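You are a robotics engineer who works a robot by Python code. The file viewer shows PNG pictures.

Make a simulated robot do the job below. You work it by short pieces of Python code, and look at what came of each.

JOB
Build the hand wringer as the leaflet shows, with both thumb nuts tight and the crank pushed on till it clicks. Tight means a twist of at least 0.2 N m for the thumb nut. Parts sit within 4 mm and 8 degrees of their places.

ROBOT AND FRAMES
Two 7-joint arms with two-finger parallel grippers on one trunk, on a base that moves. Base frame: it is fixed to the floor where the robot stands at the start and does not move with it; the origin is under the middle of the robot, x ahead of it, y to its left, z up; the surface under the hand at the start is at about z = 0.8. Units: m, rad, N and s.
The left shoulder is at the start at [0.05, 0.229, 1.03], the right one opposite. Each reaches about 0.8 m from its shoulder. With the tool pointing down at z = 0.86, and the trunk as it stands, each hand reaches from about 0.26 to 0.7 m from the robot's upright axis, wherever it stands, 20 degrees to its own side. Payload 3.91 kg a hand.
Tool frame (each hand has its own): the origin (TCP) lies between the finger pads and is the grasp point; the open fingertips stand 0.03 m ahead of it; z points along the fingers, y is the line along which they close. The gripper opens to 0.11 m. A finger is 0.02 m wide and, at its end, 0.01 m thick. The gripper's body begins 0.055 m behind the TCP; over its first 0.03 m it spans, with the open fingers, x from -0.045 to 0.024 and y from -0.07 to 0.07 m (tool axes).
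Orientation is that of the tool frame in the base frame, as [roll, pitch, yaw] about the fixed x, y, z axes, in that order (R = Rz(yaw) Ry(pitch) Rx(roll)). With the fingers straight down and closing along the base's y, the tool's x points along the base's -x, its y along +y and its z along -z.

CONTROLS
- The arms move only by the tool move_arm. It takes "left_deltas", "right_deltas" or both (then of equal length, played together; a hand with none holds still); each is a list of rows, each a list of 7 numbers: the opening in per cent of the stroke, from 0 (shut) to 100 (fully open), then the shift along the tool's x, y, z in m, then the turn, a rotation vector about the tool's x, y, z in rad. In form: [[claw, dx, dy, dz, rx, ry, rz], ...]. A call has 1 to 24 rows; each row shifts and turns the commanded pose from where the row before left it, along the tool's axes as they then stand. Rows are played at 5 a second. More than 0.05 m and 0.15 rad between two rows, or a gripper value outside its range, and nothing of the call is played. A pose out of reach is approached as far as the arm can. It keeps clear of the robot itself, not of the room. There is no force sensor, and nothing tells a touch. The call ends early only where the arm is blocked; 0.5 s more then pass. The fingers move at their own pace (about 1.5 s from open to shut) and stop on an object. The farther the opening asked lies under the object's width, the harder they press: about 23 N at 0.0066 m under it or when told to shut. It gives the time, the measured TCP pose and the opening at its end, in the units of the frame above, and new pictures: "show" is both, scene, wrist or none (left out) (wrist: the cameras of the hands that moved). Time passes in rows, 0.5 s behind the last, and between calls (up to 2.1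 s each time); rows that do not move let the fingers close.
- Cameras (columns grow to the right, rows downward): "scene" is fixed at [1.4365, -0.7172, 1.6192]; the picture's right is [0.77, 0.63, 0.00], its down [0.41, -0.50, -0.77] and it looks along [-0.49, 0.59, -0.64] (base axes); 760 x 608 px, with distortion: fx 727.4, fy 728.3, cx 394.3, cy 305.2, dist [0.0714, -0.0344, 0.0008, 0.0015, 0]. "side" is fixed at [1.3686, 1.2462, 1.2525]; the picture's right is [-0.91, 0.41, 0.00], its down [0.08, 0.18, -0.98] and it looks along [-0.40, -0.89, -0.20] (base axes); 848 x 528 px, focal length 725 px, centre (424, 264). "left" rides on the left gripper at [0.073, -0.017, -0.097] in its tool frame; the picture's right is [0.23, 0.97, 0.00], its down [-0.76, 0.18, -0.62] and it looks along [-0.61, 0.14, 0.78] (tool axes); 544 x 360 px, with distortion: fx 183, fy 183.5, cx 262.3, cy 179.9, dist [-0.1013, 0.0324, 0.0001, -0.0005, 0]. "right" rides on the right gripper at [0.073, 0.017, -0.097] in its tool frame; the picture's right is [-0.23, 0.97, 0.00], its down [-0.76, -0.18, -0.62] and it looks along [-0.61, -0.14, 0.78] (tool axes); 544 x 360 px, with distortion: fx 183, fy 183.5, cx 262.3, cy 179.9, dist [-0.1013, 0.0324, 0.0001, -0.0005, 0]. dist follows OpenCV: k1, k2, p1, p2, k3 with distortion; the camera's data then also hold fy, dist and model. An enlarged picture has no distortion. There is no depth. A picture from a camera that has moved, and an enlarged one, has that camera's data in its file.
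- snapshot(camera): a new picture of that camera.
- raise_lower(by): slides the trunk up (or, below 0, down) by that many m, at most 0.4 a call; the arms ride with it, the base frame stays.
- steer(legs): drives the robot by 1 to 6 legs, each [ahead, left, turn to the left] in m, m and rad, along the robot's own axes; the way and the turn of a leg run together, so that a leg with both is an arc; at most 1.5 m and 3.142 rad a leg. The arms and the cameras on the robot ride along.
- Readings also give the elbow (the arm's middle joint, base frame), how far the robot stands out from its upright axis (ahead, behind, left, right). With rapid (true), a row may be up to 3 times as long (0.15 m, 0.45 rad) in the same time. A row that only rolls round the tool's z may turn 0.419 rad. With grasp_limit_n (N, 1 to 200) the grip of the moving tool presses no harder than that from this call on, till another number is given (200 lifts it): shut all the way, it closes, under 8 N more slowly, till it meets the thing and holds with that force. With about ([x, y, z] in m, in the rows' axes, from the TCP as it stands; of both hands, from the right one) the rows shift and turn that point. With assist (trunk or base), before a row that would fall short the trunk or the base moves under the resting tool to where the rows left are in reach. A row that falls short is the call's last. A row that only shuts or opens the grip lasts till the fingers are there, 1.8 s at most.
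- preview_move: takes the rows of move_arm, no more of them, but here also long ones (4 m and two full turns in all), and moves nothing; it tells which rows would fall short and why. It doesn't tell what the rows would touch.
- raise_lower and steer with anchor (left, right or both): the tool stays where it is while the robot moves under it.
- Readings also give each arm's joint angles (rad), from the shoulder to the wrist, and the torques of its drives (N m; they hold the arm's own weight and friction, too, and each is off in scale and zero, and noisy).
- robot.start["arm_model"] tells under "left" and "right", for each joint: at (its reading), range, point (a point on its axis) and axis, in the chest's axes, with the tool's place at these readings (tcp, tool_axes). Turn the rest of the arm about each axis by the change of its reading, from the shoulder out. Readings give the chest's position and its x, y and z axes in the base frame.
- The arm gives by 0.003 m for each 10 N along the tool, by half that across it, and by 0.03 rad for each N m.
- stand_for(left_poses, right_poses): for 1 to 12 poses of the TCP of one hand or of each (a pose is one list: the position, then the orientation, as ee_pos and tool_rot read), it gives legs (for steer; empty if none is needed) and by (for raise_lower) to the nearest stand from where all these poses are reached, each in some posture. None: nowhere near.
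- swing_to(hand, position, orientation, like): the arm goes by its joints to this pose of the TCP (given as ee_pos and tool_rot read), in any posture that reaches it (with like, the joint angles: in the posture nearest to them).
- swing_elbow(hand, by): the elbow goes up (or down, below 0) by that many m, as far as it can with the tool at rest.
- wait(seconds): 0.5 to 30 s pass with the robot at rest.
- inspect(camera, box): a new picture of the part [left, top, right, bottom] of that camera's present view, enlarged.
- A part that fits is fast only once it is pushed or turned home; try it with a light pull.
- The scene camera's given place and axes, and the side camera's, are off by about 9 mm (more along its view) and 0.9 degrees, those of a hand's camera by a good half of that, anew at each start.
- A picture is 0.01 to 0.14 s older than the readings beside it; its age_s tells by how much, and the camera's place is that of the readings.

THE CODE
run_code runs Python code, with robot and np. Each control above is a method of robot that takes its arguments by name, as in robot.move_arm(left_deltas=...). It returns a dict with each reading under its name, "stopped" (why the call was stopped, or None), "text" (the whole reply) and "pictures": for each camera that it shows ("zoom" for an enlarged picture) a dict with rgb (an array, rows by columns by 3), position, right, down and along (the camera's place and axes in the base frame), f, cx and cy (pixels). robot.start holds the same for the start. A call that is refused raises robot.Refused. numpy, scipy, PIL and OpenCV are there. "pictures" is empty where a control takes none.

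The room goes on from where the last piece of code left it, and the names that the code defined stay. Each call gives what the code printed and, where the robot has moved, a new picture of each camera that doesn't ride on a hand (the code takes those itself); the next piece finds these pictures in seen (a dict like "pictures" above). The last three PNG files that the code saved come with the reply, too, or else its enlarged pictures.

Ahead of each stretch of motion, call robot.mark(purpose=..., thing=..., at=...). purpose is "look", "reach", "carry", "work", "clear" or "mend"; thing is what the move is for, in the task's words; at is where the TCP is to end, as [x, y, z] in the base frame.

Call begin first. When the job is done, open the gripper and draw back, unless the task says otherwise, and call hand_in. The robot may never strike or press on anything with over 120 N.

Request:
begin()

```text
The code runs in /workdir/runs/start0.
clock: 0.0
left_ee_pos: [0.3734, 0.3175, 1.0394]
left_tool_rot: [-3.14, 0.0, -3.14]
left_finger_gap: 0.1102
left_joint angles: [-0.246, 2.22, 0.552, 1.892, 2.239, -1.573, 0.585]
left_joint torques: [7.35, 6.42, 4.53, -3.56, 0.03, -0.07, 0.05]
left_elbow: [0.1146, 0.4681, 1.215]
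right_ee_pos: [0.4834, -0.0599, 1.0894]
right_tool_rot: [-3.14, -0.001, 3.141]
right_finger_gap: 0.1101
right_joint angles: [1.948, 0.239, -1.321, 1.189, -1.332, 2.011, -2.093]
right_joint torques: [14.65, 0.85, 4.97, 0.49, -0.28, -0.06, 0.1]
right_elbow: [0.333, -0.2848, 1.1465]
trunk travel left (down, up): [-0.25, 0.253]
robot x, y, heading: [0.0034, -0.0034, -0.003]
stands out: [0.53, 0.295, 0.544, 0.353]
chest position: [-0.0009, -0.0006, 1.03]
chest axes: [[1.0, 0.0, 0.0], [0.0, 1.0, 0.0], [0.0, 0.0, 1.0]]
at 0 s; pictures: scene, side
```

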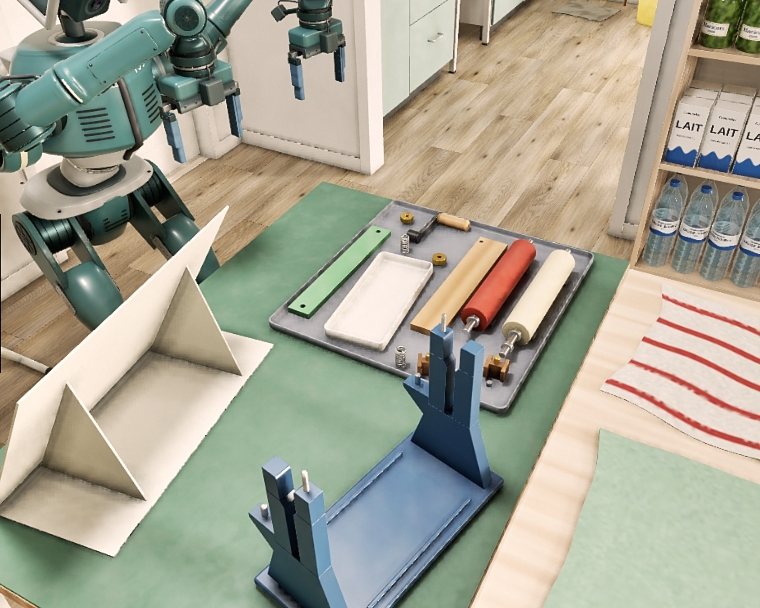

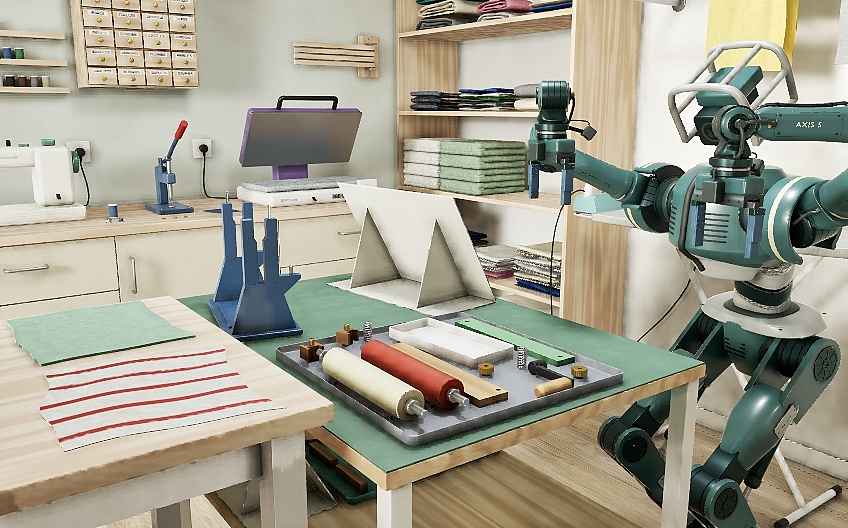

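```python
import numpy as np, cv2
from PIL import Image
print(robot.start.keys())
print(robot.start['arm_model'])
for c in ['left','right']:
    r=robot.snapshot(camera=c)
    p=r['pictures'][c]
    print({k:v for k,v in p.items() if k!='rgb'})
    Image.fromarray(p['rgb']).resize((1088,720),Image.LANCZOS).save(f'{c}.png')
```

```text
dict_keys(['stopped', 'text', 'clock', 'left_ee_pos', 'left_tool_rot', 'left_finger_gap', 'left_joint angles', 'left_joint torques', 'left_elbow', 'right_ee_pos', 'right_tool_rot', 'right_finger_gap', 'right_joint angles', 'right_joint torques', 'right_elbow', 'trunk travel left (down, up)', 'robot x, y, heading', 'stands out', 'chest position', 'chest axes', 'pictures', 'arm_model'])
{'left': {'at': [-0.24609, 2.22093, 0.55187, 1.89141, 2.23873, -1.57272, 0.58486], 'range': [[-1.15192, 2.96706], [-0.40143, 2.56563], [-2.56563, 2.56563], [0.03491, 2.51327], [-2.86234, 2.86234], [-2.00713, 2.00713], [-3.00197, 3.00197]], 'point': [[0.05, 0.1646, 0.0], [0.05, 0.229, 0.0], [0.0637, 0.303, 0.0546], [0.1143, 0.4694, 0.1859], [0.203, 0.4295, 0.1985], [0.3731, 0.3169, 0.1989], [0.3731, 0.3169, 0.1439]], 'axis': [[0.0, -1.0, 0.0], [0.9699, 0.0, -0.2437], [-0.1475, -0.796, -0.587], [0.3432, 0.5155, -0.7852], [-0.8338, 0.552, -0.0021], [-0.5521, -0.8338, 0.0002], [0.0, 0.0003, 1.0]], 'slides': [False, False, False, False, False, False, False], 'tcp': [0.3731, 0.3169, 0.0089], 'tool_axes': [[-1.0, 0.0, 0.0], [0.0, 1.0, -0.0003], [0.0, -0.0003, -1.0]]}, 'right': {'at': [1.94796, 0.23894, -1.32104, 1.18805, -1.33151, 2.00992, -2.09213], 'range': [[-1.15192, 2.96706], [-0.40143, 2.56563], [-2.56563, 2.56563], [0.03491, 2.51327], [-2.86234, 2.86234], [-2.00713, 2.00713], [-3.00197, 3.00197]], 'point': [[0.05, -0.1646, 0.0], [0.05, -0.229, 0.0], [0.134, -0.251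, 0.0333], [0.3325, -0.2836, 0.1172], [0.3916, -0.2196, 0.1624], [0.4835, -0.0595, 0.2491], [0.4835, -0.0595, 0.1941]], 'axis': [[0.0, -1.0, 0.0], [0.3684, 0.0, -0.9297], [0.9033, -0.2367, 0.3579], [-0.4113, -0.2402, 0.8793], [0.4507, 0.7849, 0.4253], [-0.8672, 0.498, 0.0], [0.0001, 0.0001, -1.0]], 'slides': [False, False, False, False, False, False, False], 'tcp': [0.4835, -0.0595, 0.0591], 'tool_axes': [[-1.0, 0.0, -0.0001], [0.0, 1.0, 0.0001], [0.0001, 0.0001, -1.0]]}}
{'position': array([0.299 , 0.3004, 1.1354]), 'right': array([-2.275e-01,  9.738e-01, -9.000e-04]), 'down': array([0.7619, 0.1785, 0.6226]), 'along': array([ 0.6064,  0.1409, -0.7825]), 'f': 183.0, 'cx': 262.3, 'cy': 179.9, 'fy': 183.5, 'dist': array([-1.013e-01,  3.240e-02,  1.000e-04, -5.000e-04,  0.000e+00]), 'model': 'radial', 'age_s': 0.028}
{'position': array([ 0.409 , -0.0415,  1.1868]), 'right': array([0.2267, 0.974 , 0.0014]), 'down': array([ 0.7613, -0.178 ,  0.6235]), 'along': array([ 0.6076, -0.1403, -0.7817]), 'f': 183.0, 'cx': 262.3, 'cy': 179.9, 'fy': 183.5, 'dist': array([-1.013e-01,  3.240e-02,  1.000e-04, -5.000e-04,  0.000e+00]), 'model': 'radial', 'age_s': 0.04}
at 0 s; pictures: left.png, right.png
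```

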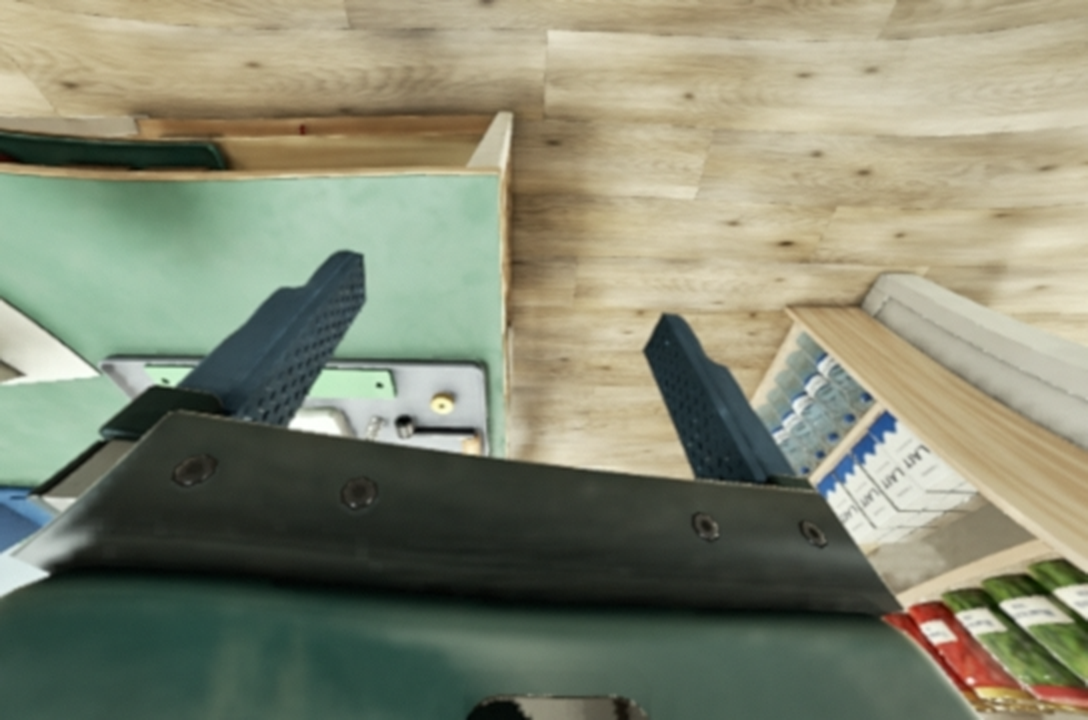

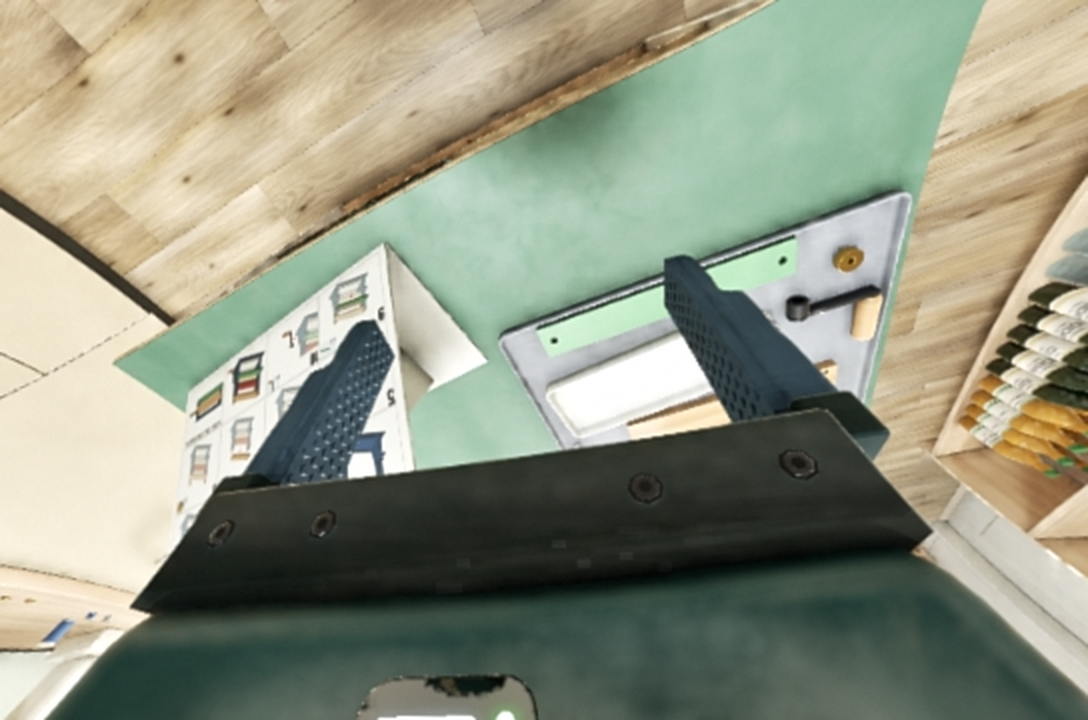

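```python
def zoom(cam,box,name=None):
    r=robot.inspect(camera=cam,box=[int(b) for b in box])
    p=r['pictures']['zoom']
    if name: Image.fromarray(p['rgb']).save(name)
    return p
z1=zoom('scene',[260,180,610,430],'z1.png')
z2=zoom('scene',[230,300,520,608],'z2.png')
z3=zoom('side',[265,300,635,455],'z3.png')
print(z1['rgb'].shape,{k:v for k,v in z1.items() if k!='rgb'})
```

```text
(607, 760, 3) {'position': array([ 1.4365, -0.7172,  1.6192]), 'right': array([0.774 , 0.6332, 0.    ]), 'down': array([ 0.4052, -0.4952, -0.7685]), 'along': array([-0.4866,  0.5948, -0.6399]), 'f': 1587.5, 'cx': 292.5, 'cy': 303.8, 'age_s': 0.072}
at 0 s; pictures: z1.png, z2.png, z3.png
```

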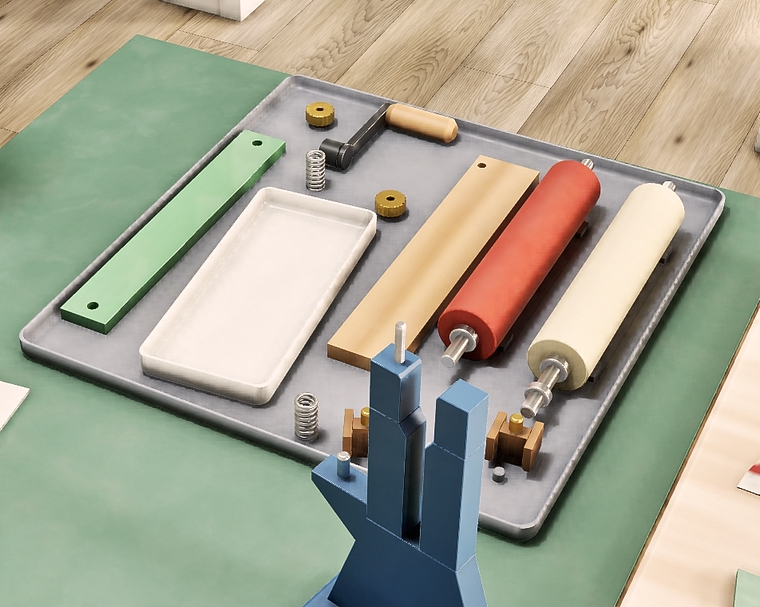

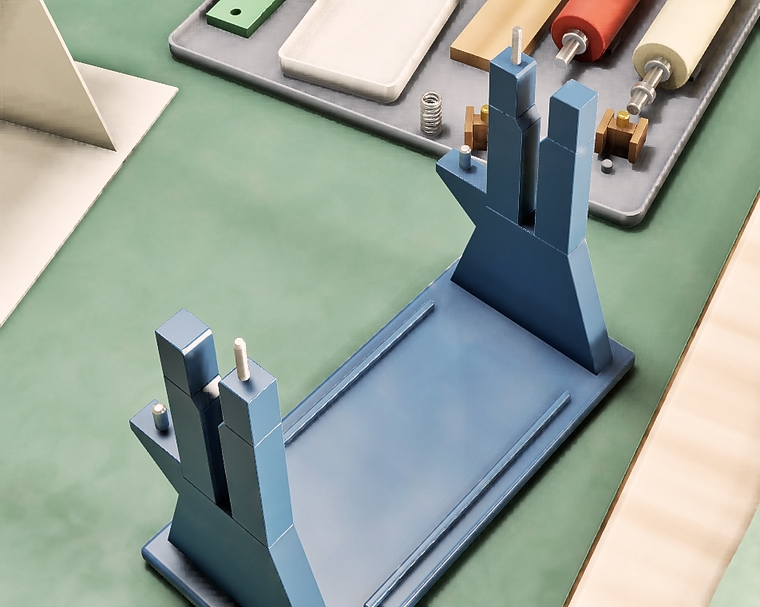

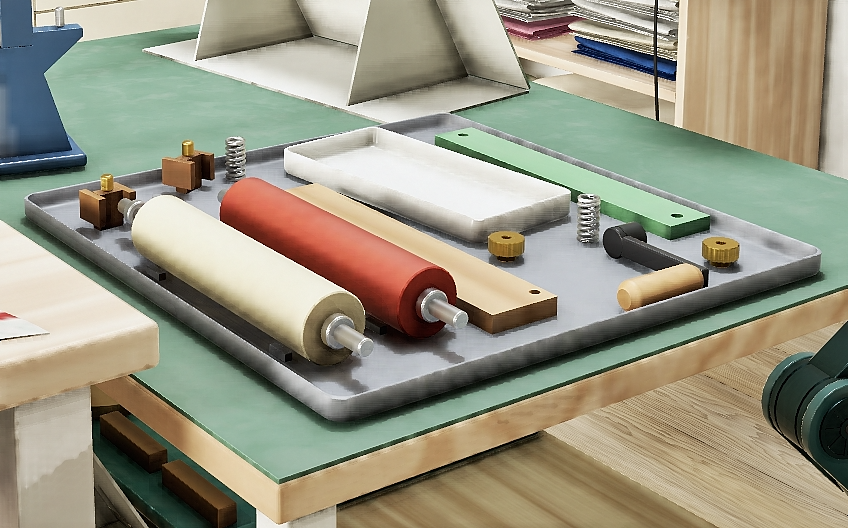

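```python
z=zoom('right',[70,110,230,270],'z1.png')
z=zoom('side',[195,175,315,345],'z2.png')
z=zoom('side',[320,170,520,320],'z3.png')
```

```text
at 0 s; pictures: z1.png, z2.png, z3.png
```

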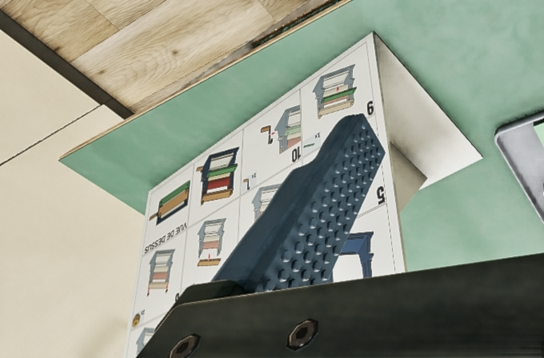

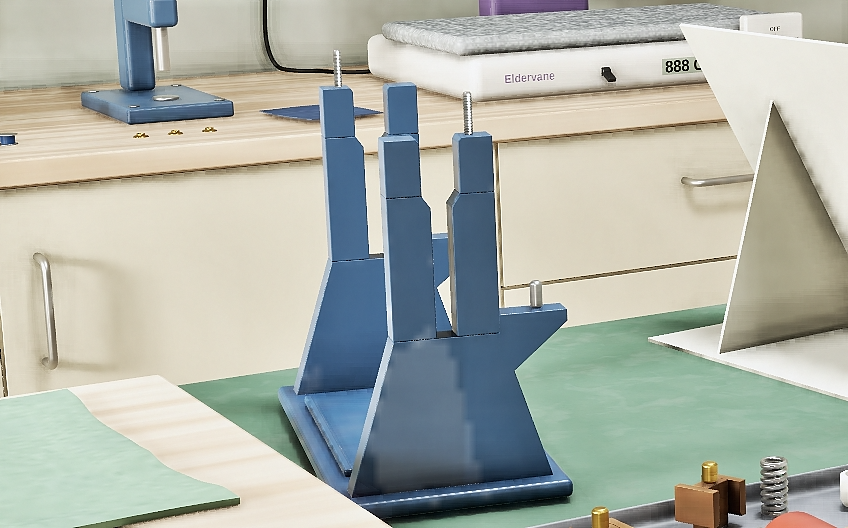

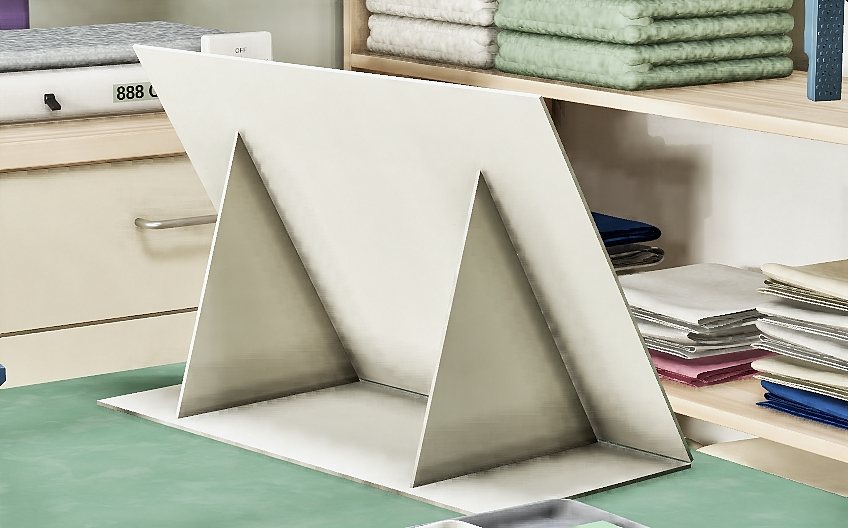

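```python
from scipy.spatial.transform import Rotation as Rot
from scipy.optimize import least_squares
np.set_printoptions(precision=4,suppress=True,linewidth=160)
def KD(p):
    K=np.array([[p['f'],0,p['cx']],[0,p.get('fy',p['f']),p['cy']],[0,0,1.]])
    D=np.array(p['dist'],float) if p.get('dist') is not None else np.zeros(5)
    return K,D
def Rc(p):
    M=np.array([p['right'],p['down'],p['along']],float)
    U,_,Vt=np.linalg.svd(M); return U@Vt
def ray(p,uv):
    K,D=KD(p)
    n=cv2.undistortPointsIter(np.array([[uv]],float),K,D,None,None,(cv2.TERM_CRITERIA_COUNT|cv2.TERM_CRITERIA_EPS,100,1e-10))[0,0]
    d=Rc(p).T@np.array([n[0],n[1],1.]); return np.array(p['position'],float),d/np.linalg.norm(d)
def proj(p,X):
    K,D=KD(p); X=np.atleast_2d(np.array(X,float))
    Xc=(X-np.array(p['position']))@Rc(p).T
    return cv2.projectPoints(Xc,np.zeros(3),np.zeros(3),K,D)[0][:,0,:]
def onz(p,uv,z):
    o,d=ray(p,uv); return o+d*(z-o[2])/d[2]
def tri(*obs):
    A=np.zeros((3,3));b=np.zeros(3);rs=[]
    for p,uv in obs:
        o,d=ray(p,uv);M=np.eye(3)-np.outer(d,d);A+=M;b+=M@o;rs.append((o,M))
    X=np.linalg.solve(A,b)
    return X,[round(float(np.linalg.norm(M@(X-o))),4) for o,M in rs]
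S0=robot.start['pictures']['scene'];D0=robot.start['pictures']['side']
pts={'leaf top left':((228,206),(452,197)),'leaf top right':((17,403),(338,184)),'leaf foot back L':((273,344),(446,315)),'leaf foot back R':((114,555),(328,283)),
'stud L top':((444,314),(271,206)),'stud R top':((305,471),(227,191)),'pinL':((418,373),(291,266)),
'nut1':((406,215),(579,368)),'nut2':((439,257),(486,366)),'barholeL':((378,232),(560,354)),'barholeR':((302,306),(468,322)),'boardhole':((482,241),(498,389))}
for k,(a,b) in pts.items(): print(k,*tri((S0,a),(D0,b)))
```

```text
leaf top left [ 0.6685 -0.1665  1.0637] [0.0142, 0.0142]
leaf top right [ 0.8013 -0.5597  1.0665] [0.0117, 0.0117]
leaf foot back L [ 0.6969 -0.1492  0.8021] [0.0203, 0.0203]
leaf foot back R [ 0.8421 -0.5462  0.811 ] [0.0129, 0.0129]
stud L top [ 1.0621 -0.1753  1.0694] [0.0094, 0.0094]
stud R top [ 1.1009 -0.4443  1.0766] [0.008, 0.008]
pinL [ 1.0264 -0.1746  0.9467] [0.0082, 0.0082]
nut1 [0.6462 0.2785 0.8164] [0.0129, 0.0129]
nut2 [0.7861 0.202  0.8167] [0.0125, 0.0125]
barholeL [0.6343 0.2016 0.8134] [0.0162, 0.0162]
barholeR [ 0.683  -0.0608  0.8127] [0.0134, 0.0134]
boardhole [0.8183 0.299  0.8149] [0.0122, 0.0122]
at 0 s; pictures: none, as the robot has not moved
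```

```python
def topdown(p,z,xr,yr,res=0.002,grid=0.1):
    xs=np.arange(xr[1],xr[0],-res);ys=np.arange(yr[1],yr[0],-res)
    X,Y=np.meshgrid(xs,ys,indexing='ij')
    P=np.stack([X.ravel(),Y.ravel(),np.full(X.size,z)],1)
    K,D=KD(p);Xc=(P-np.array(p['position']))@Rc(p).T
    n=Xc[:,:2]/Xc[:,2:3];r2=(n**2).sum(1)
    k1,k2,p1,p2,k3=D;rad=1+k1*r2+k2*r2**2+k3*r2**3
    u=K[0,0]*(n[:,0]*rad+2*p1*n[:,0]*n[:,1]+p2*(r2+2*n[:,0]**2))+K[0,2]
    v=K[1,1]*(n[:,1]*rad+p1*(r2+2*n[:,1]**2)+2*p2*n[:,0]*n[:,1])+K[1,2]
    bad=(Xc[:,2]<=0.01)|(r2>(7 if p['f']<200 else 1.5));u[bad]=-10;v[bad]=-10
    im=cv2.remap(p['rgb'],u.reshape(X.shape).astype('f4'),v.reshape(X.shape).astype('f4'),cv2.INTER_CUBIC)
    im=np.ascontiguousarray(im)
    if grid:
        ov=im.copy()
        for x in np.arange(np.ceil(xr[0]/grid)*grid,xr[1],grid):
            r=int(round((xr[1]-x)/res));cv2.line(ov,(0,r),(im.shape[1],r),(255,0,255),1);cv2.putText(im,f'{x:.2f}',(2,r-2),0,0.4,(255,0,0),1);cv2.putText(ov,f'{x:.2f}',(2,r-2),0,0.4,(255,0,0),1)
        for y in np.arange(np.ceil(yr[0]/grid)*grid,yr[1],grid):
            c=int(round((yr[1]-y)/res));cv2.line(ov,(c,0),(c,im.shape[0]),(255,0,255),1);cv2.putText(im,f'{y:.2f}',(c+2,12),0,0.4,(255,0,0),1);cv2.putText(ov,f'{y:.2f}',(c+2,12),0,0.4,(255,0,0),1)
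        im=cv2.addWeighted(im,0.7,ov,0.3,0)
    return im
R0=robot.snapshot(camera='right')['pictures']['right'];L0=robot.snapshot(camera='left')['pictures']['left']
Image.fromarray(topdown(S0,0.8,(0.2,1.4),(-0.9,0.6),0.0015)).save('z1.png')
Image.fromarray(topdown(R0,0.8,(0.2,1.4),(-0.9,0.6),0.0015)).save('z2.png')
Image.fromarray(topdown(D0,0.8,(0.2,1.4),(-0.9,0.6),0.0015)).save('z3.png')
```

```text
at 0 s; pictures: z1.png, z2.png, z3.png
```

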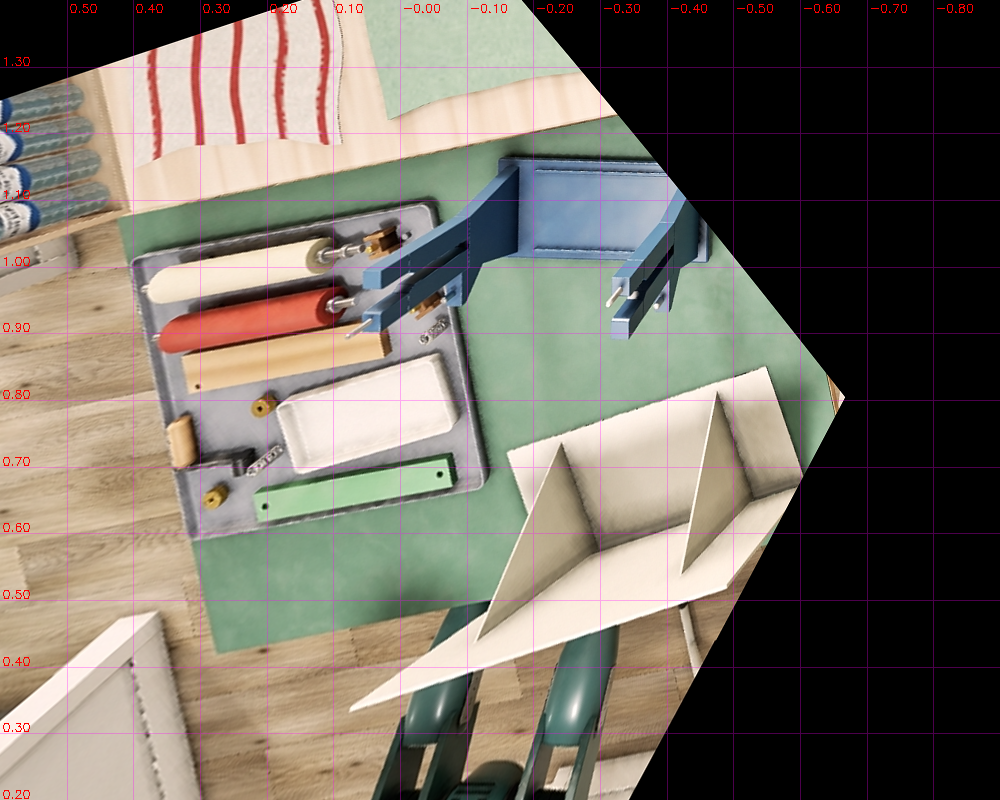

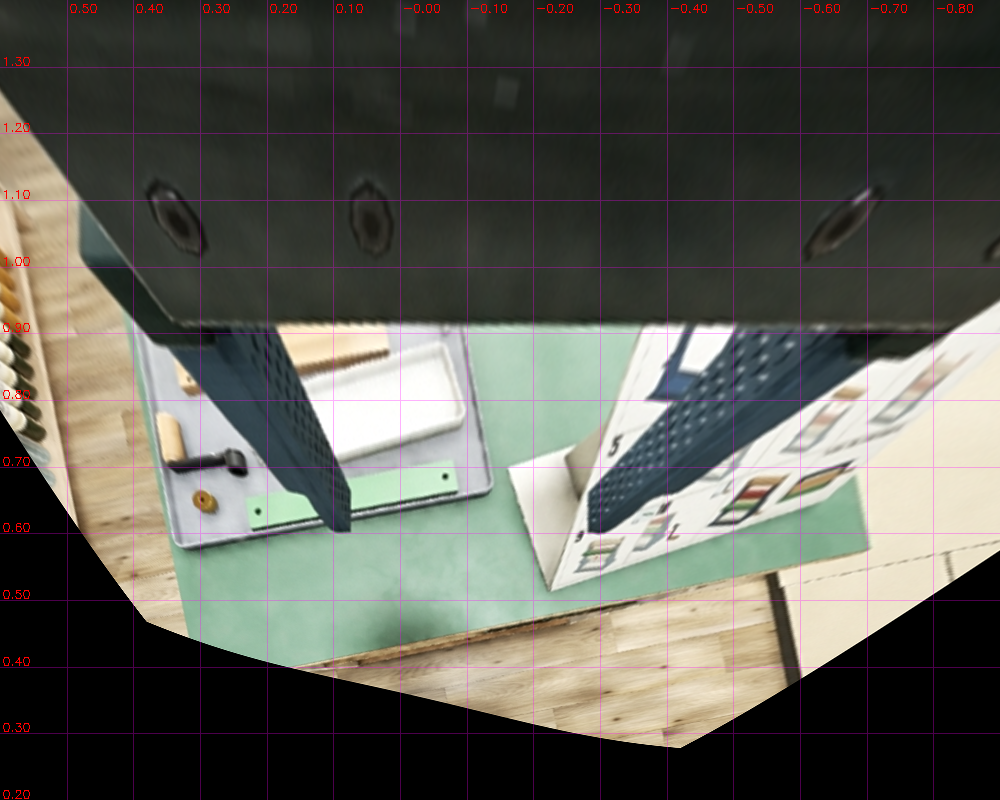

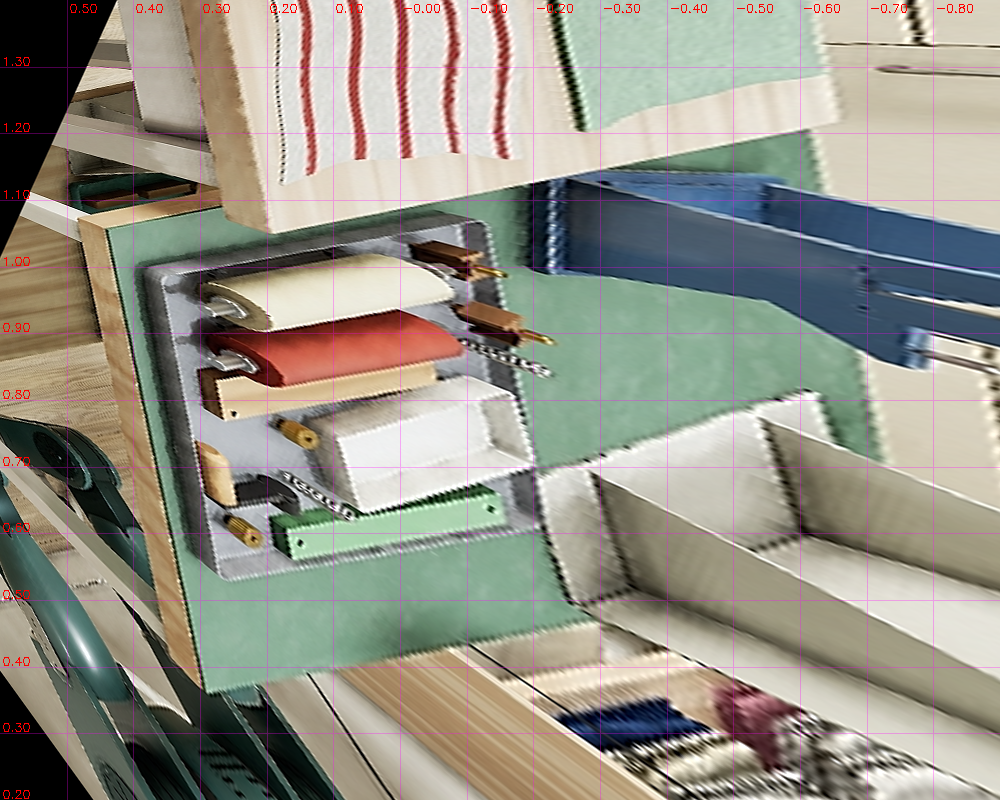

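```python
a=topdown(R0,0.0,(-0.8,2.0),(-2.0,2.0),0.004,0.25)
b=topdown(L0,0.0,(-0.8,2.0),(-2.0,2.0),0.004,0.25)
Image.fromarray(a).save('z1.png');Image.fromarray(b).save('z2.png')
z=zoom('side',[560,280,848,528],'z3.png')
```

```text
at 0 s; pictures: z1.png, z2.png, z3.png
```

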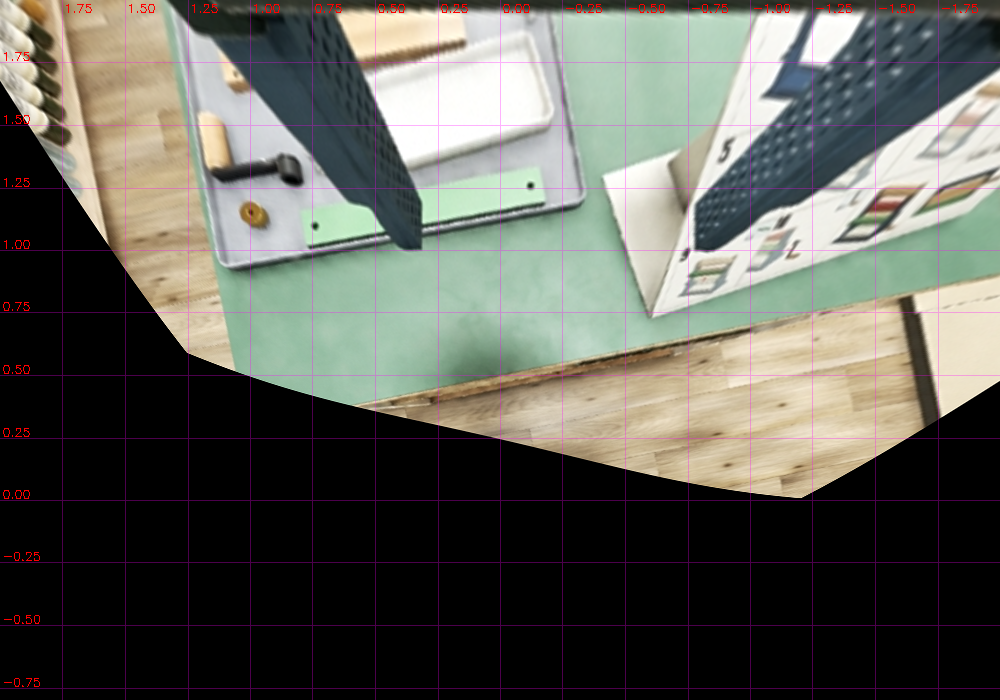

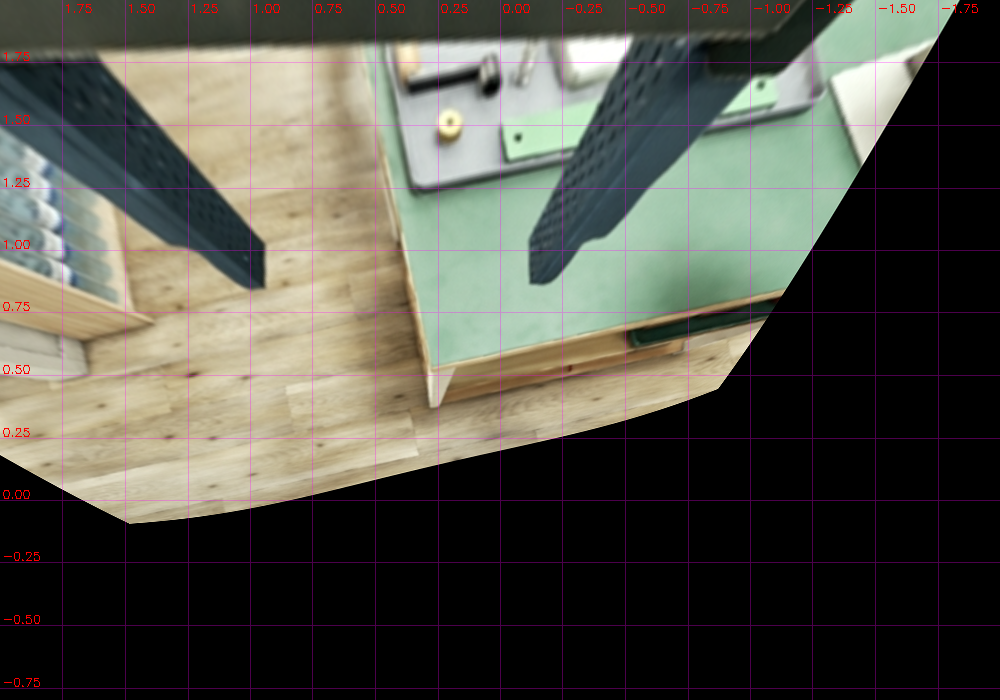

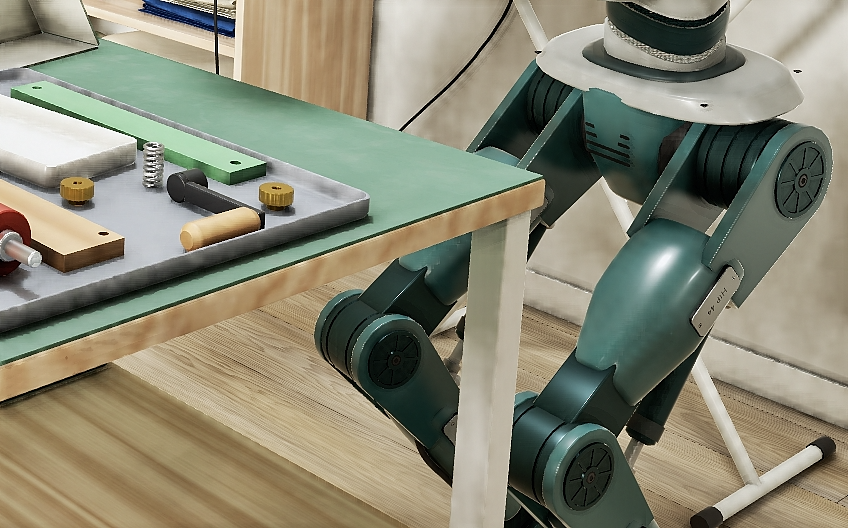

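```python
AM=robot.start['arm_model']
ST=dict(robot.start)
def upd(r):
    for k,v in r.items():
        if k not in('pictures','text','stopped'): ST[k]=v
    return r
def eul(e): return Rot.from_euler('xyz',e).as_matrix()
def toeul(R): return Rot.from_matrix(R).as_euler('xyz')
def rv(v): return Rot.from_rotvec(np.array(v,float)).as_matrix()
def Rz(a): return rv([0,0,a])
def Ry(a): return rv([0,a,0])
def Rx(a): return rv([a,0,0])
deg=np.pi/180
DOWN=np.diag([-1.,1,-1])
def pose(h): return np.array(ST[h+'_ee_pos'],float),eul(ST[h+'_tool_rot'])
def fk(h,q,full=False):
    m=AM[h];R=np.eye(3);t=np.zeros(3);P=[];Ax=[]
    for i in range(7):
        a=np.array(m['axis'][i]);a=a/np.linalg.norm(a);p=np.array(m['point'][i])
        P.append(R@p+t);Ax.append(R@a)
        Ri=rv(a*(q[i]-m['at'][i]));t=R@(p-Ri@p)+t;R=R@Ri
    T=np.array(m['tool_axes']).T
    U,_,Vt=np.linalg.svd(T);T=U@Vt
    if full: return R@np.array(m['tcp'])+t,R@T,np.array(P),np.array(Ax)
    return R@np.array(m['tcp'])+t,R@T
CAMT={'left':dict(p=np.array([0.073,-0.017,-0.097])),'right':dict(p=np.array([0.073,0.017,-0.097]))}
for h,pp in (('left',L0),('right',R0)):
    p,R=pose(h);CAMT[h]['p']=R.T@(pp['position']-p);CAMT[h]['R']=Rc(pp)@R
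    print(h,CAMT[h],fk(h,ST[h+'_joint angles']))
    P=np.array(AM[h]['point']);print(np.linalg.norm(P[3]-P[1]),np.linalg.norm(P[5]-P[3]))
def camat(h,p,R):
    c=dict(R0 if h=='right' else L0);M=CAMT[h]['R']@R.T
    c.update(position=p+R@CAMT[h]['p'],right=M[0],down=M[1],along=M[2]);return c
leaf=np.array([[0.668,-0.167,1.065],[0.801,-0.56,1.065],[0.655,-0.62,0.8],[0.52,-0.225,0.8]])
for pit,yaw,pos in [(30,-15,[0.46,-0.30,1.15]),(25,-15,[0.46,-0.30,1.15]),(30,-10,[0.44,-0.32,1.12]),(32,-5,[0.44,-0.34,1.12])]:
    R=Rz(yaw*deg)@Ry(-pit*deg)@DOWN
    c=camat('right',np.array(pos),R);print(pit,yaw,c['position'],proj(c,leaf).round().tolist())
```

```text
left {'p': array([ 0.0744, -0.0171, -0.096 ]), 'R': array([[ 0.2259,  0.9741, -0.0007],
       [-0.7622,  0.1763, -0.6229],
       [-0.6067,  0.1412,  0.7823]])} (array([0.3729, 0.3169, 0.0088]), array([[-1.    ,  0.0002, -0.0005],
       [ 0.0002,  1.    , -0.0011],
       [ 0.0005, -0.0011, -1.    ]]))
0.3106210875005108 0.30067040093763797
right {'p': array([ 0.0745,  0.0182, -0.0974]), 'R': array([[-0.2261,  0.9741, -0.0031],
       [-0.7607, -0.1786, -0.624 ],
       [-0.6084, -0.1387,  0.7814]])} (array([ 0.4833, -0.0596,  0.0591]), array([[-1.    , -0.0015,  0.0002],
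       [-0.0015,  1.    , -0.0014],
       [-0.0002, -0.0014, -1.    ]]))
0.31068191128548184 0.30069822081282754
30 -15 [ 0.3554 -0.2531  1.1971] [[385.0, 147.0], [231.0, 209.0], [183.0, 119.0], [293.0, -18.0]]
25 -15 [ 0.3597 -0.2543  1.2067] [[387.0, 157.0], [233.0, 221.0], [188.0, 132.0], [295.0, 6.0]]
30 -10 [ 0.3317 -0.2824  1.1671] [[388.0, 170.0], [228.0, 220.0], [181.0, 126.0], [309.0, 5.0]]
32 -5 [ 0.3272 -0.3119  1.1631] [[385.0, 169.0], [221.0, 215.0], [173.0, 116.0], [317.0, -1.0]]
at 0 s; pictures: none, as the robot has not moved
```

```python
mask=np.zeros((360,544),np.uint8)
for poly in [[(108,245),(125,235),(152,185),(178,160),(192,160),(198,178),(170,238)],[(330,128),(347,126),(375,146),(402,196),(430,196),(446,220),(365,210),(332,152)],[(60,308),(105,243),(418,203),(470,268),(544,320),(544,360),(0,360)]]:
    cv2.fillPoly(mask,[np.array(poly)],1)
mask[:2]=1;mask[:,:2]=1;mask[:,-2:]=1
dt=cv2.distanceTransform(1-mask,cv2.DIST_L2,3)
uu,vv=np.meshgrid(np.linspace(0,1,15),np.linspace(0,1,8))
LP=(leaf[0]*(1-uu.ravel()[:,None])+leaf[1]*uu.ravel()[:,None])*(1-vv.ravel()[:,None])+(leaf[3]*(1-uu.ravel()[:,None])+leaf[2]*uu.ravel()[:,None])*vv.ravel()[:,None]
res=[]
rng=np.random.default_rng(0)
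for i in range(30000):
    pos=rng.uniform([0.38,-0.5,1.05],[0.56,-0.15,1.25]);pit=rng.uniform(15,70);yaw=rng.uniform(-45,25);rol=rng.uniform(-25,25)
    R=Rz(yaw*deg)@Ry(-pit*deg)@Rx(rol*deg)@DOWN
    c=camat('right',pos,R);u=proj(c,LP)
    if u.min()<0 or u[:,0].max()>543 or u[:,1].max()>359: continue
    m=dt[u[:,1].astype(int),u[:,0].astype(int)].min()
    if m<4: continue
    res.append((cv2.contourArea(proj(c,leaf).astype('f4')),m,pos.round(3),round(pit),round(yaw),round(rol)))
res.sort(key=lambda a:-a[0])
for r in res[:15]: print(r)
```

```text
(18142.535014910973, np.float32(4.775), array([ 0.45 , -0.237,  1.227]), 23, 22, -20)
(17340.146189501567, np.float32(4.775), array([ 0.455, -0.203,  1.249]), 21, 24, -13)
(16235.140223641414, np.float32(5.1893), array([ 0.418, -0.205,  1.101]), 32, -4, -16)
(15802.571485743087, np.float32(5.6036), array([ 0.389, -0.224,  1.148]), 33, 4, -18)
(15555.972824129043, np.float32(5.73), array([ 0.386, -0.222,  1.183]), 35, 5, -19)
(15512.852028908179, np.float32(7.64), array([ 0.477, -0.162,  1.076]), 34, -13, -20)
(15383.61037179787, np.float32(9.55), array([ 0.452, -0.169,  1.061]), 39, -17, -14)
(15317.236269411369, np.float32(8.595), array([ 0.476, -0.165,  1.249]), 16, 22, -18)
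(15236.390980913216, np.float32(4.1079), array([ 0.408, -0.194,  1.079]), 36, -10, -17)
(14930.103220065866, np.float32(4.6486), array([ 0.399, -0.184,  1.075]), 42, -9, -17)
(14841.675890976861, np.float32(4.775), array([ 0.49 , -0.157,  1.075]), 33, -15, -24)
(14717.647859013923, np.float32(5.73), array([ 0.391, -0.202,  1.169]), 38, -11, -5)
(14686.500305120702, np.float32(4.1079), array([ 0.385, -0.234,  1.194]), 35, -41, 18)
(14616.75544429454, np.float32(7.3872), array([ 0.434, -0.171,  1.07 ]), 36, -19, -9)
(14386.288928223483, np.float32(6.0179), array([ 0.43 , -0.184,  1.152]), 33, -17, -6)
at 0 s; pictures: none, as the robot has not moved
```

```python
def rvec(R): return Rot.from_matrix(R).as_rotvec()
def to_rows(p,R,poses,claws):
    rows=[]
    for (q,Q),c in zip(poses,claws):
        rows.append([float(c),*map(float,R.T@(q-p)),*map(float,rvec(R.T@Q))]);p,R=q,Q
    return rows
def line(p,R,q,Q,n=None,v=0.04,w=0.13,ease=True):
    q=np.array(q,float);d=rvec(R.T@Q)
    if n is None:
        n=int(np.ceil(max(np.linalg.norm(q-p)/v,np.linalg.norm(d)/w,1e-6)));
        if ease and n>=2: n+=1
    if ease and n>=3:
        wts=np.ones(n);wts[0]=wts[-1]=0.5;s=np.cumsum(wts)/wts.sum()
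    else: s=np.arange(1,n+1)/n
    return [(p+(q-p)*a,R@rv(d*a)) for a in s]
def brief(r):
    upd(r)
    print('stopped:',r['stopped'],'t',r.get('clock'))
    for h in('left','right'):
        print(h,np.array(r[h+'_ee_pos']),r[h+'_tool_rot'],'gap',r[h+'_finger_gap'],'q',r[h+'_joint angles'],'elb',r[h+'_elbow'])
    print('base',r['robot x, y, heading'],'chest',r['chest position'],'out',r['stands out'])
    return r
p,R=pose('right')
q=np.array([0.42,-0.22,1.13]);Q=Rz(-2*deg)@Ry(-33*deg)@Rx(-17*deg)@DOWN
ps=line(p,R,q,Q);rows=to_rows(p,R,ps,[100]*len(ps))
print(robot.preview_move(right_deltas=rows)['text'])
```

```text
every row is in reach
at 0 s; pictures: scene, side
```

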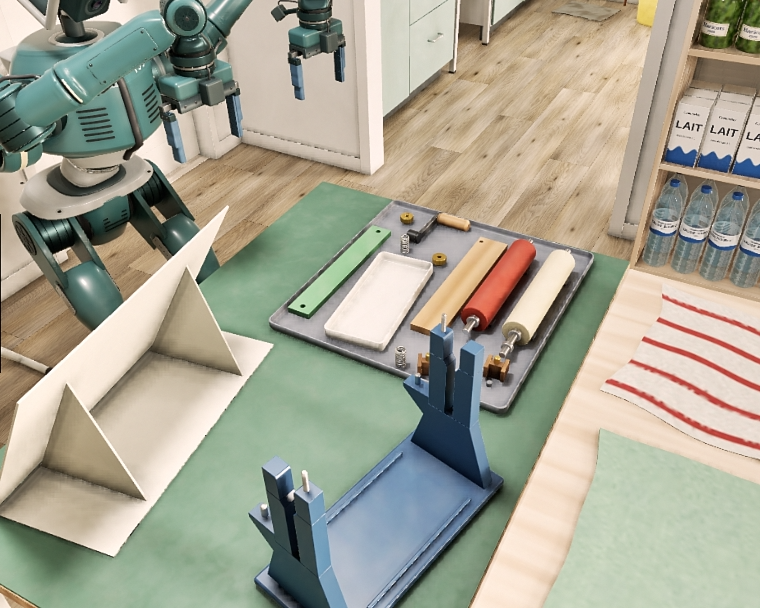

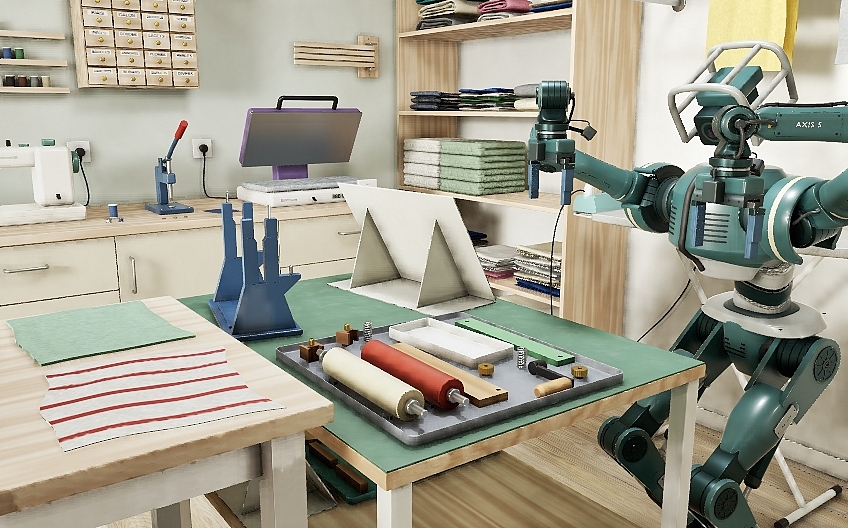

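```python
import pickle
CAL={}
CAL['s_r0']=(zoom('scene',[150,70,260,170]),pose('right'),0.1101)
CAL['s_l0']=(zoom('scene',[265,15,375,110]),pose('left'),0.1102)
CAL['d_r0']=(zoom('side',[500,135,610,215]),pose('right'),0.1101)
CAL['d_l0']=(zoom('side',[675,180,790,262]),pose('left'),0.1102)
def tips(p,R,gap):
    return np.array([p+R@np.array([sx*0.01,sy*(gap/2+t),0.03]) for sy in(-1,1) for sx in(-1,1) for t in(0,0.01)])
def draw(pic,X,col=(255,0,0),im=None,r=2):
    im=np.ascontiguousarray(pic['rgb'].copy()) if im is None else im
    for u in proj(pic,X): cv2.circle(im,(int(round(u[0]*8)),int(round(u[1]*8))),r*8,col,1,cv2.LINE_AA,3)
    return im
ims=[draw(CAL[k][0],tips(*CAL[k][1],CAL[k][2])) for k in CAL]
print([i.shape for i in ims])
Image.fromarray(np.hstack([ims[0][:607],ims[1][:607]])).save('z1.png');Image.fromarray(np.vstack([ims[2],ims[3]])).save('z2.png')
```

```text
[(607, 760, 3), (607, 760, 3), (528, 848, 3), (528, 848, 3)]
at 0 s; pictures: z1.png, z2.png
```

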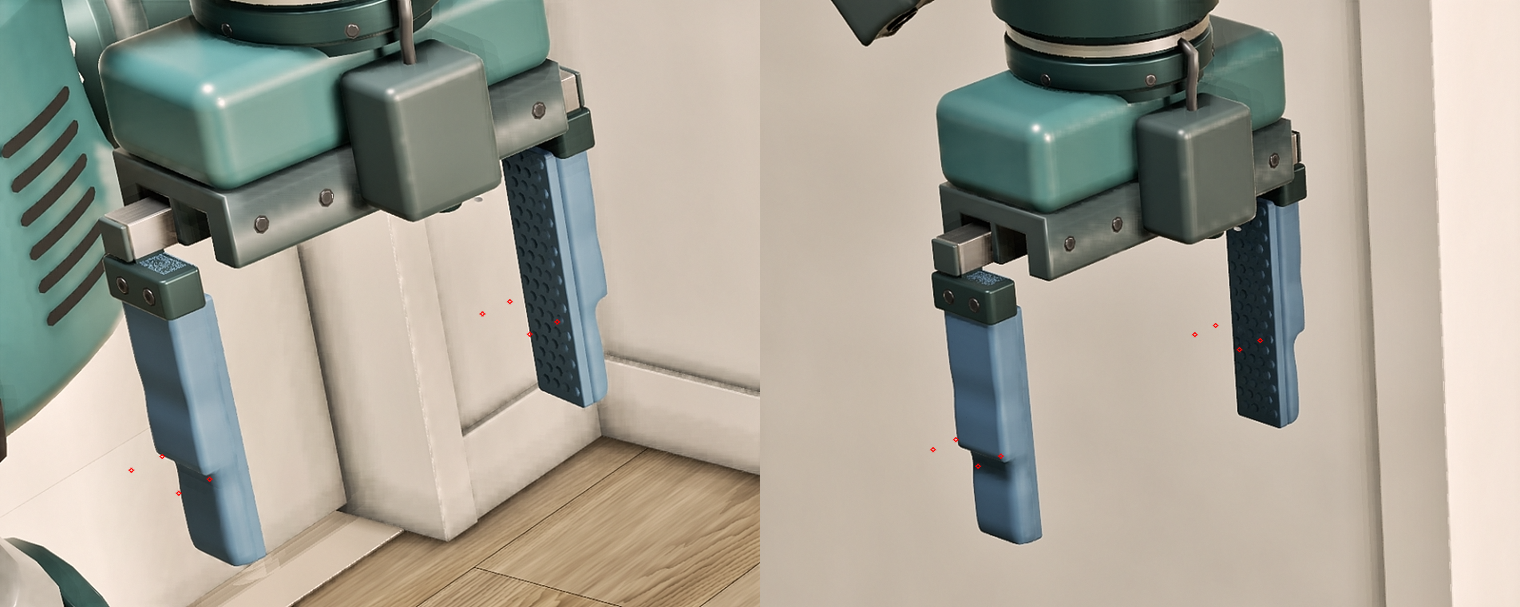

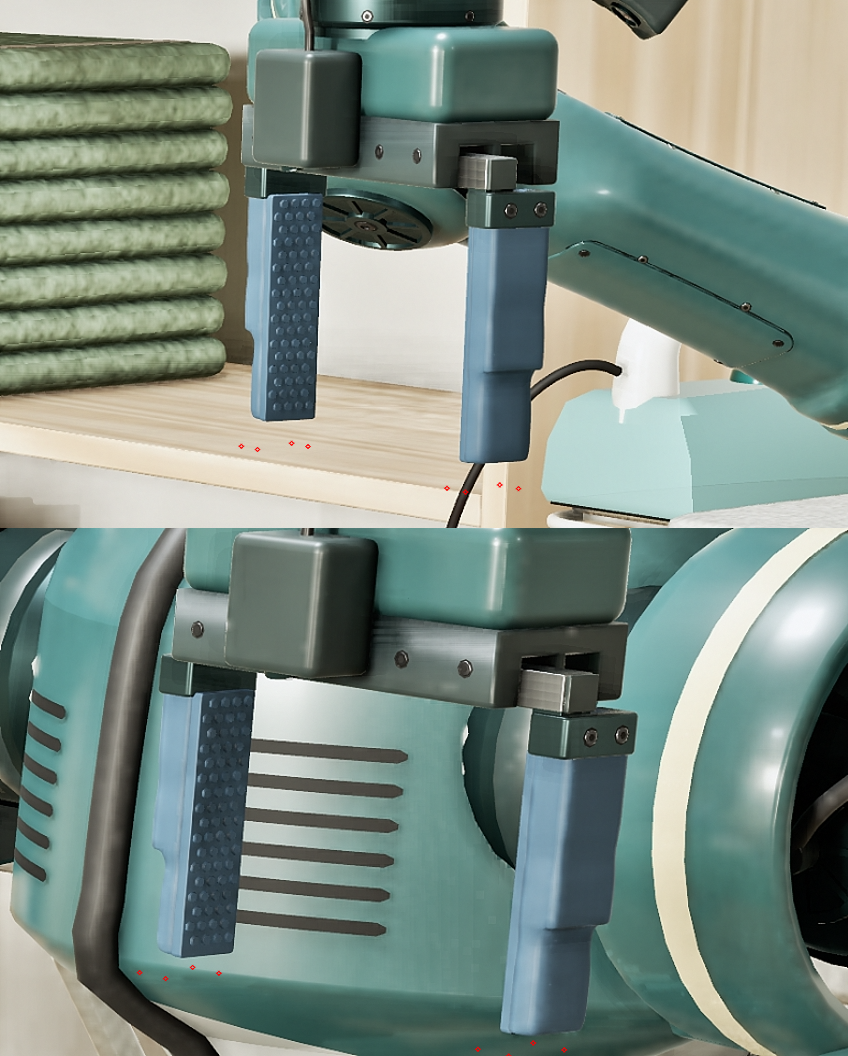

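```python
robot.mark(purpose='look',thing='leaflet',at=q.tolist())
r=brief(robot.move_arm(right_deltas=rows,show='wrist'))
R1=r['pictures']['right']
Image.fromarray(R1['rgb']).resize((1088,720),Image.LANCZOS).save('z1.png')
```

```text
stopped: None t 1.9
left [0.3734 0.3175 1.0394] [-3.14, 0.0, -3.14] gap 0.1102 q [-0.246, 2.22, 0.552, 1.892, 2.239, -1.573, 0.585] elb [0.1129, 0.4706, 1.215]
right [ 0.4196 -0.2233  1.1295] [-2.853, 0.577, 3.106] gap 0.1101 q [2.491, 0.764, -1.78, 1.944, -1.45, 1.794, -1.974] elb [0.1981, -0.4293, 1.215]
base [0.0034, -0.0034, -0.003] chest [-0.0009, -0.0006, 1.0301] out [0.455, 0.295, 0.544, 0.493]
at 2 s; pictures: scene, side, z1.png
```

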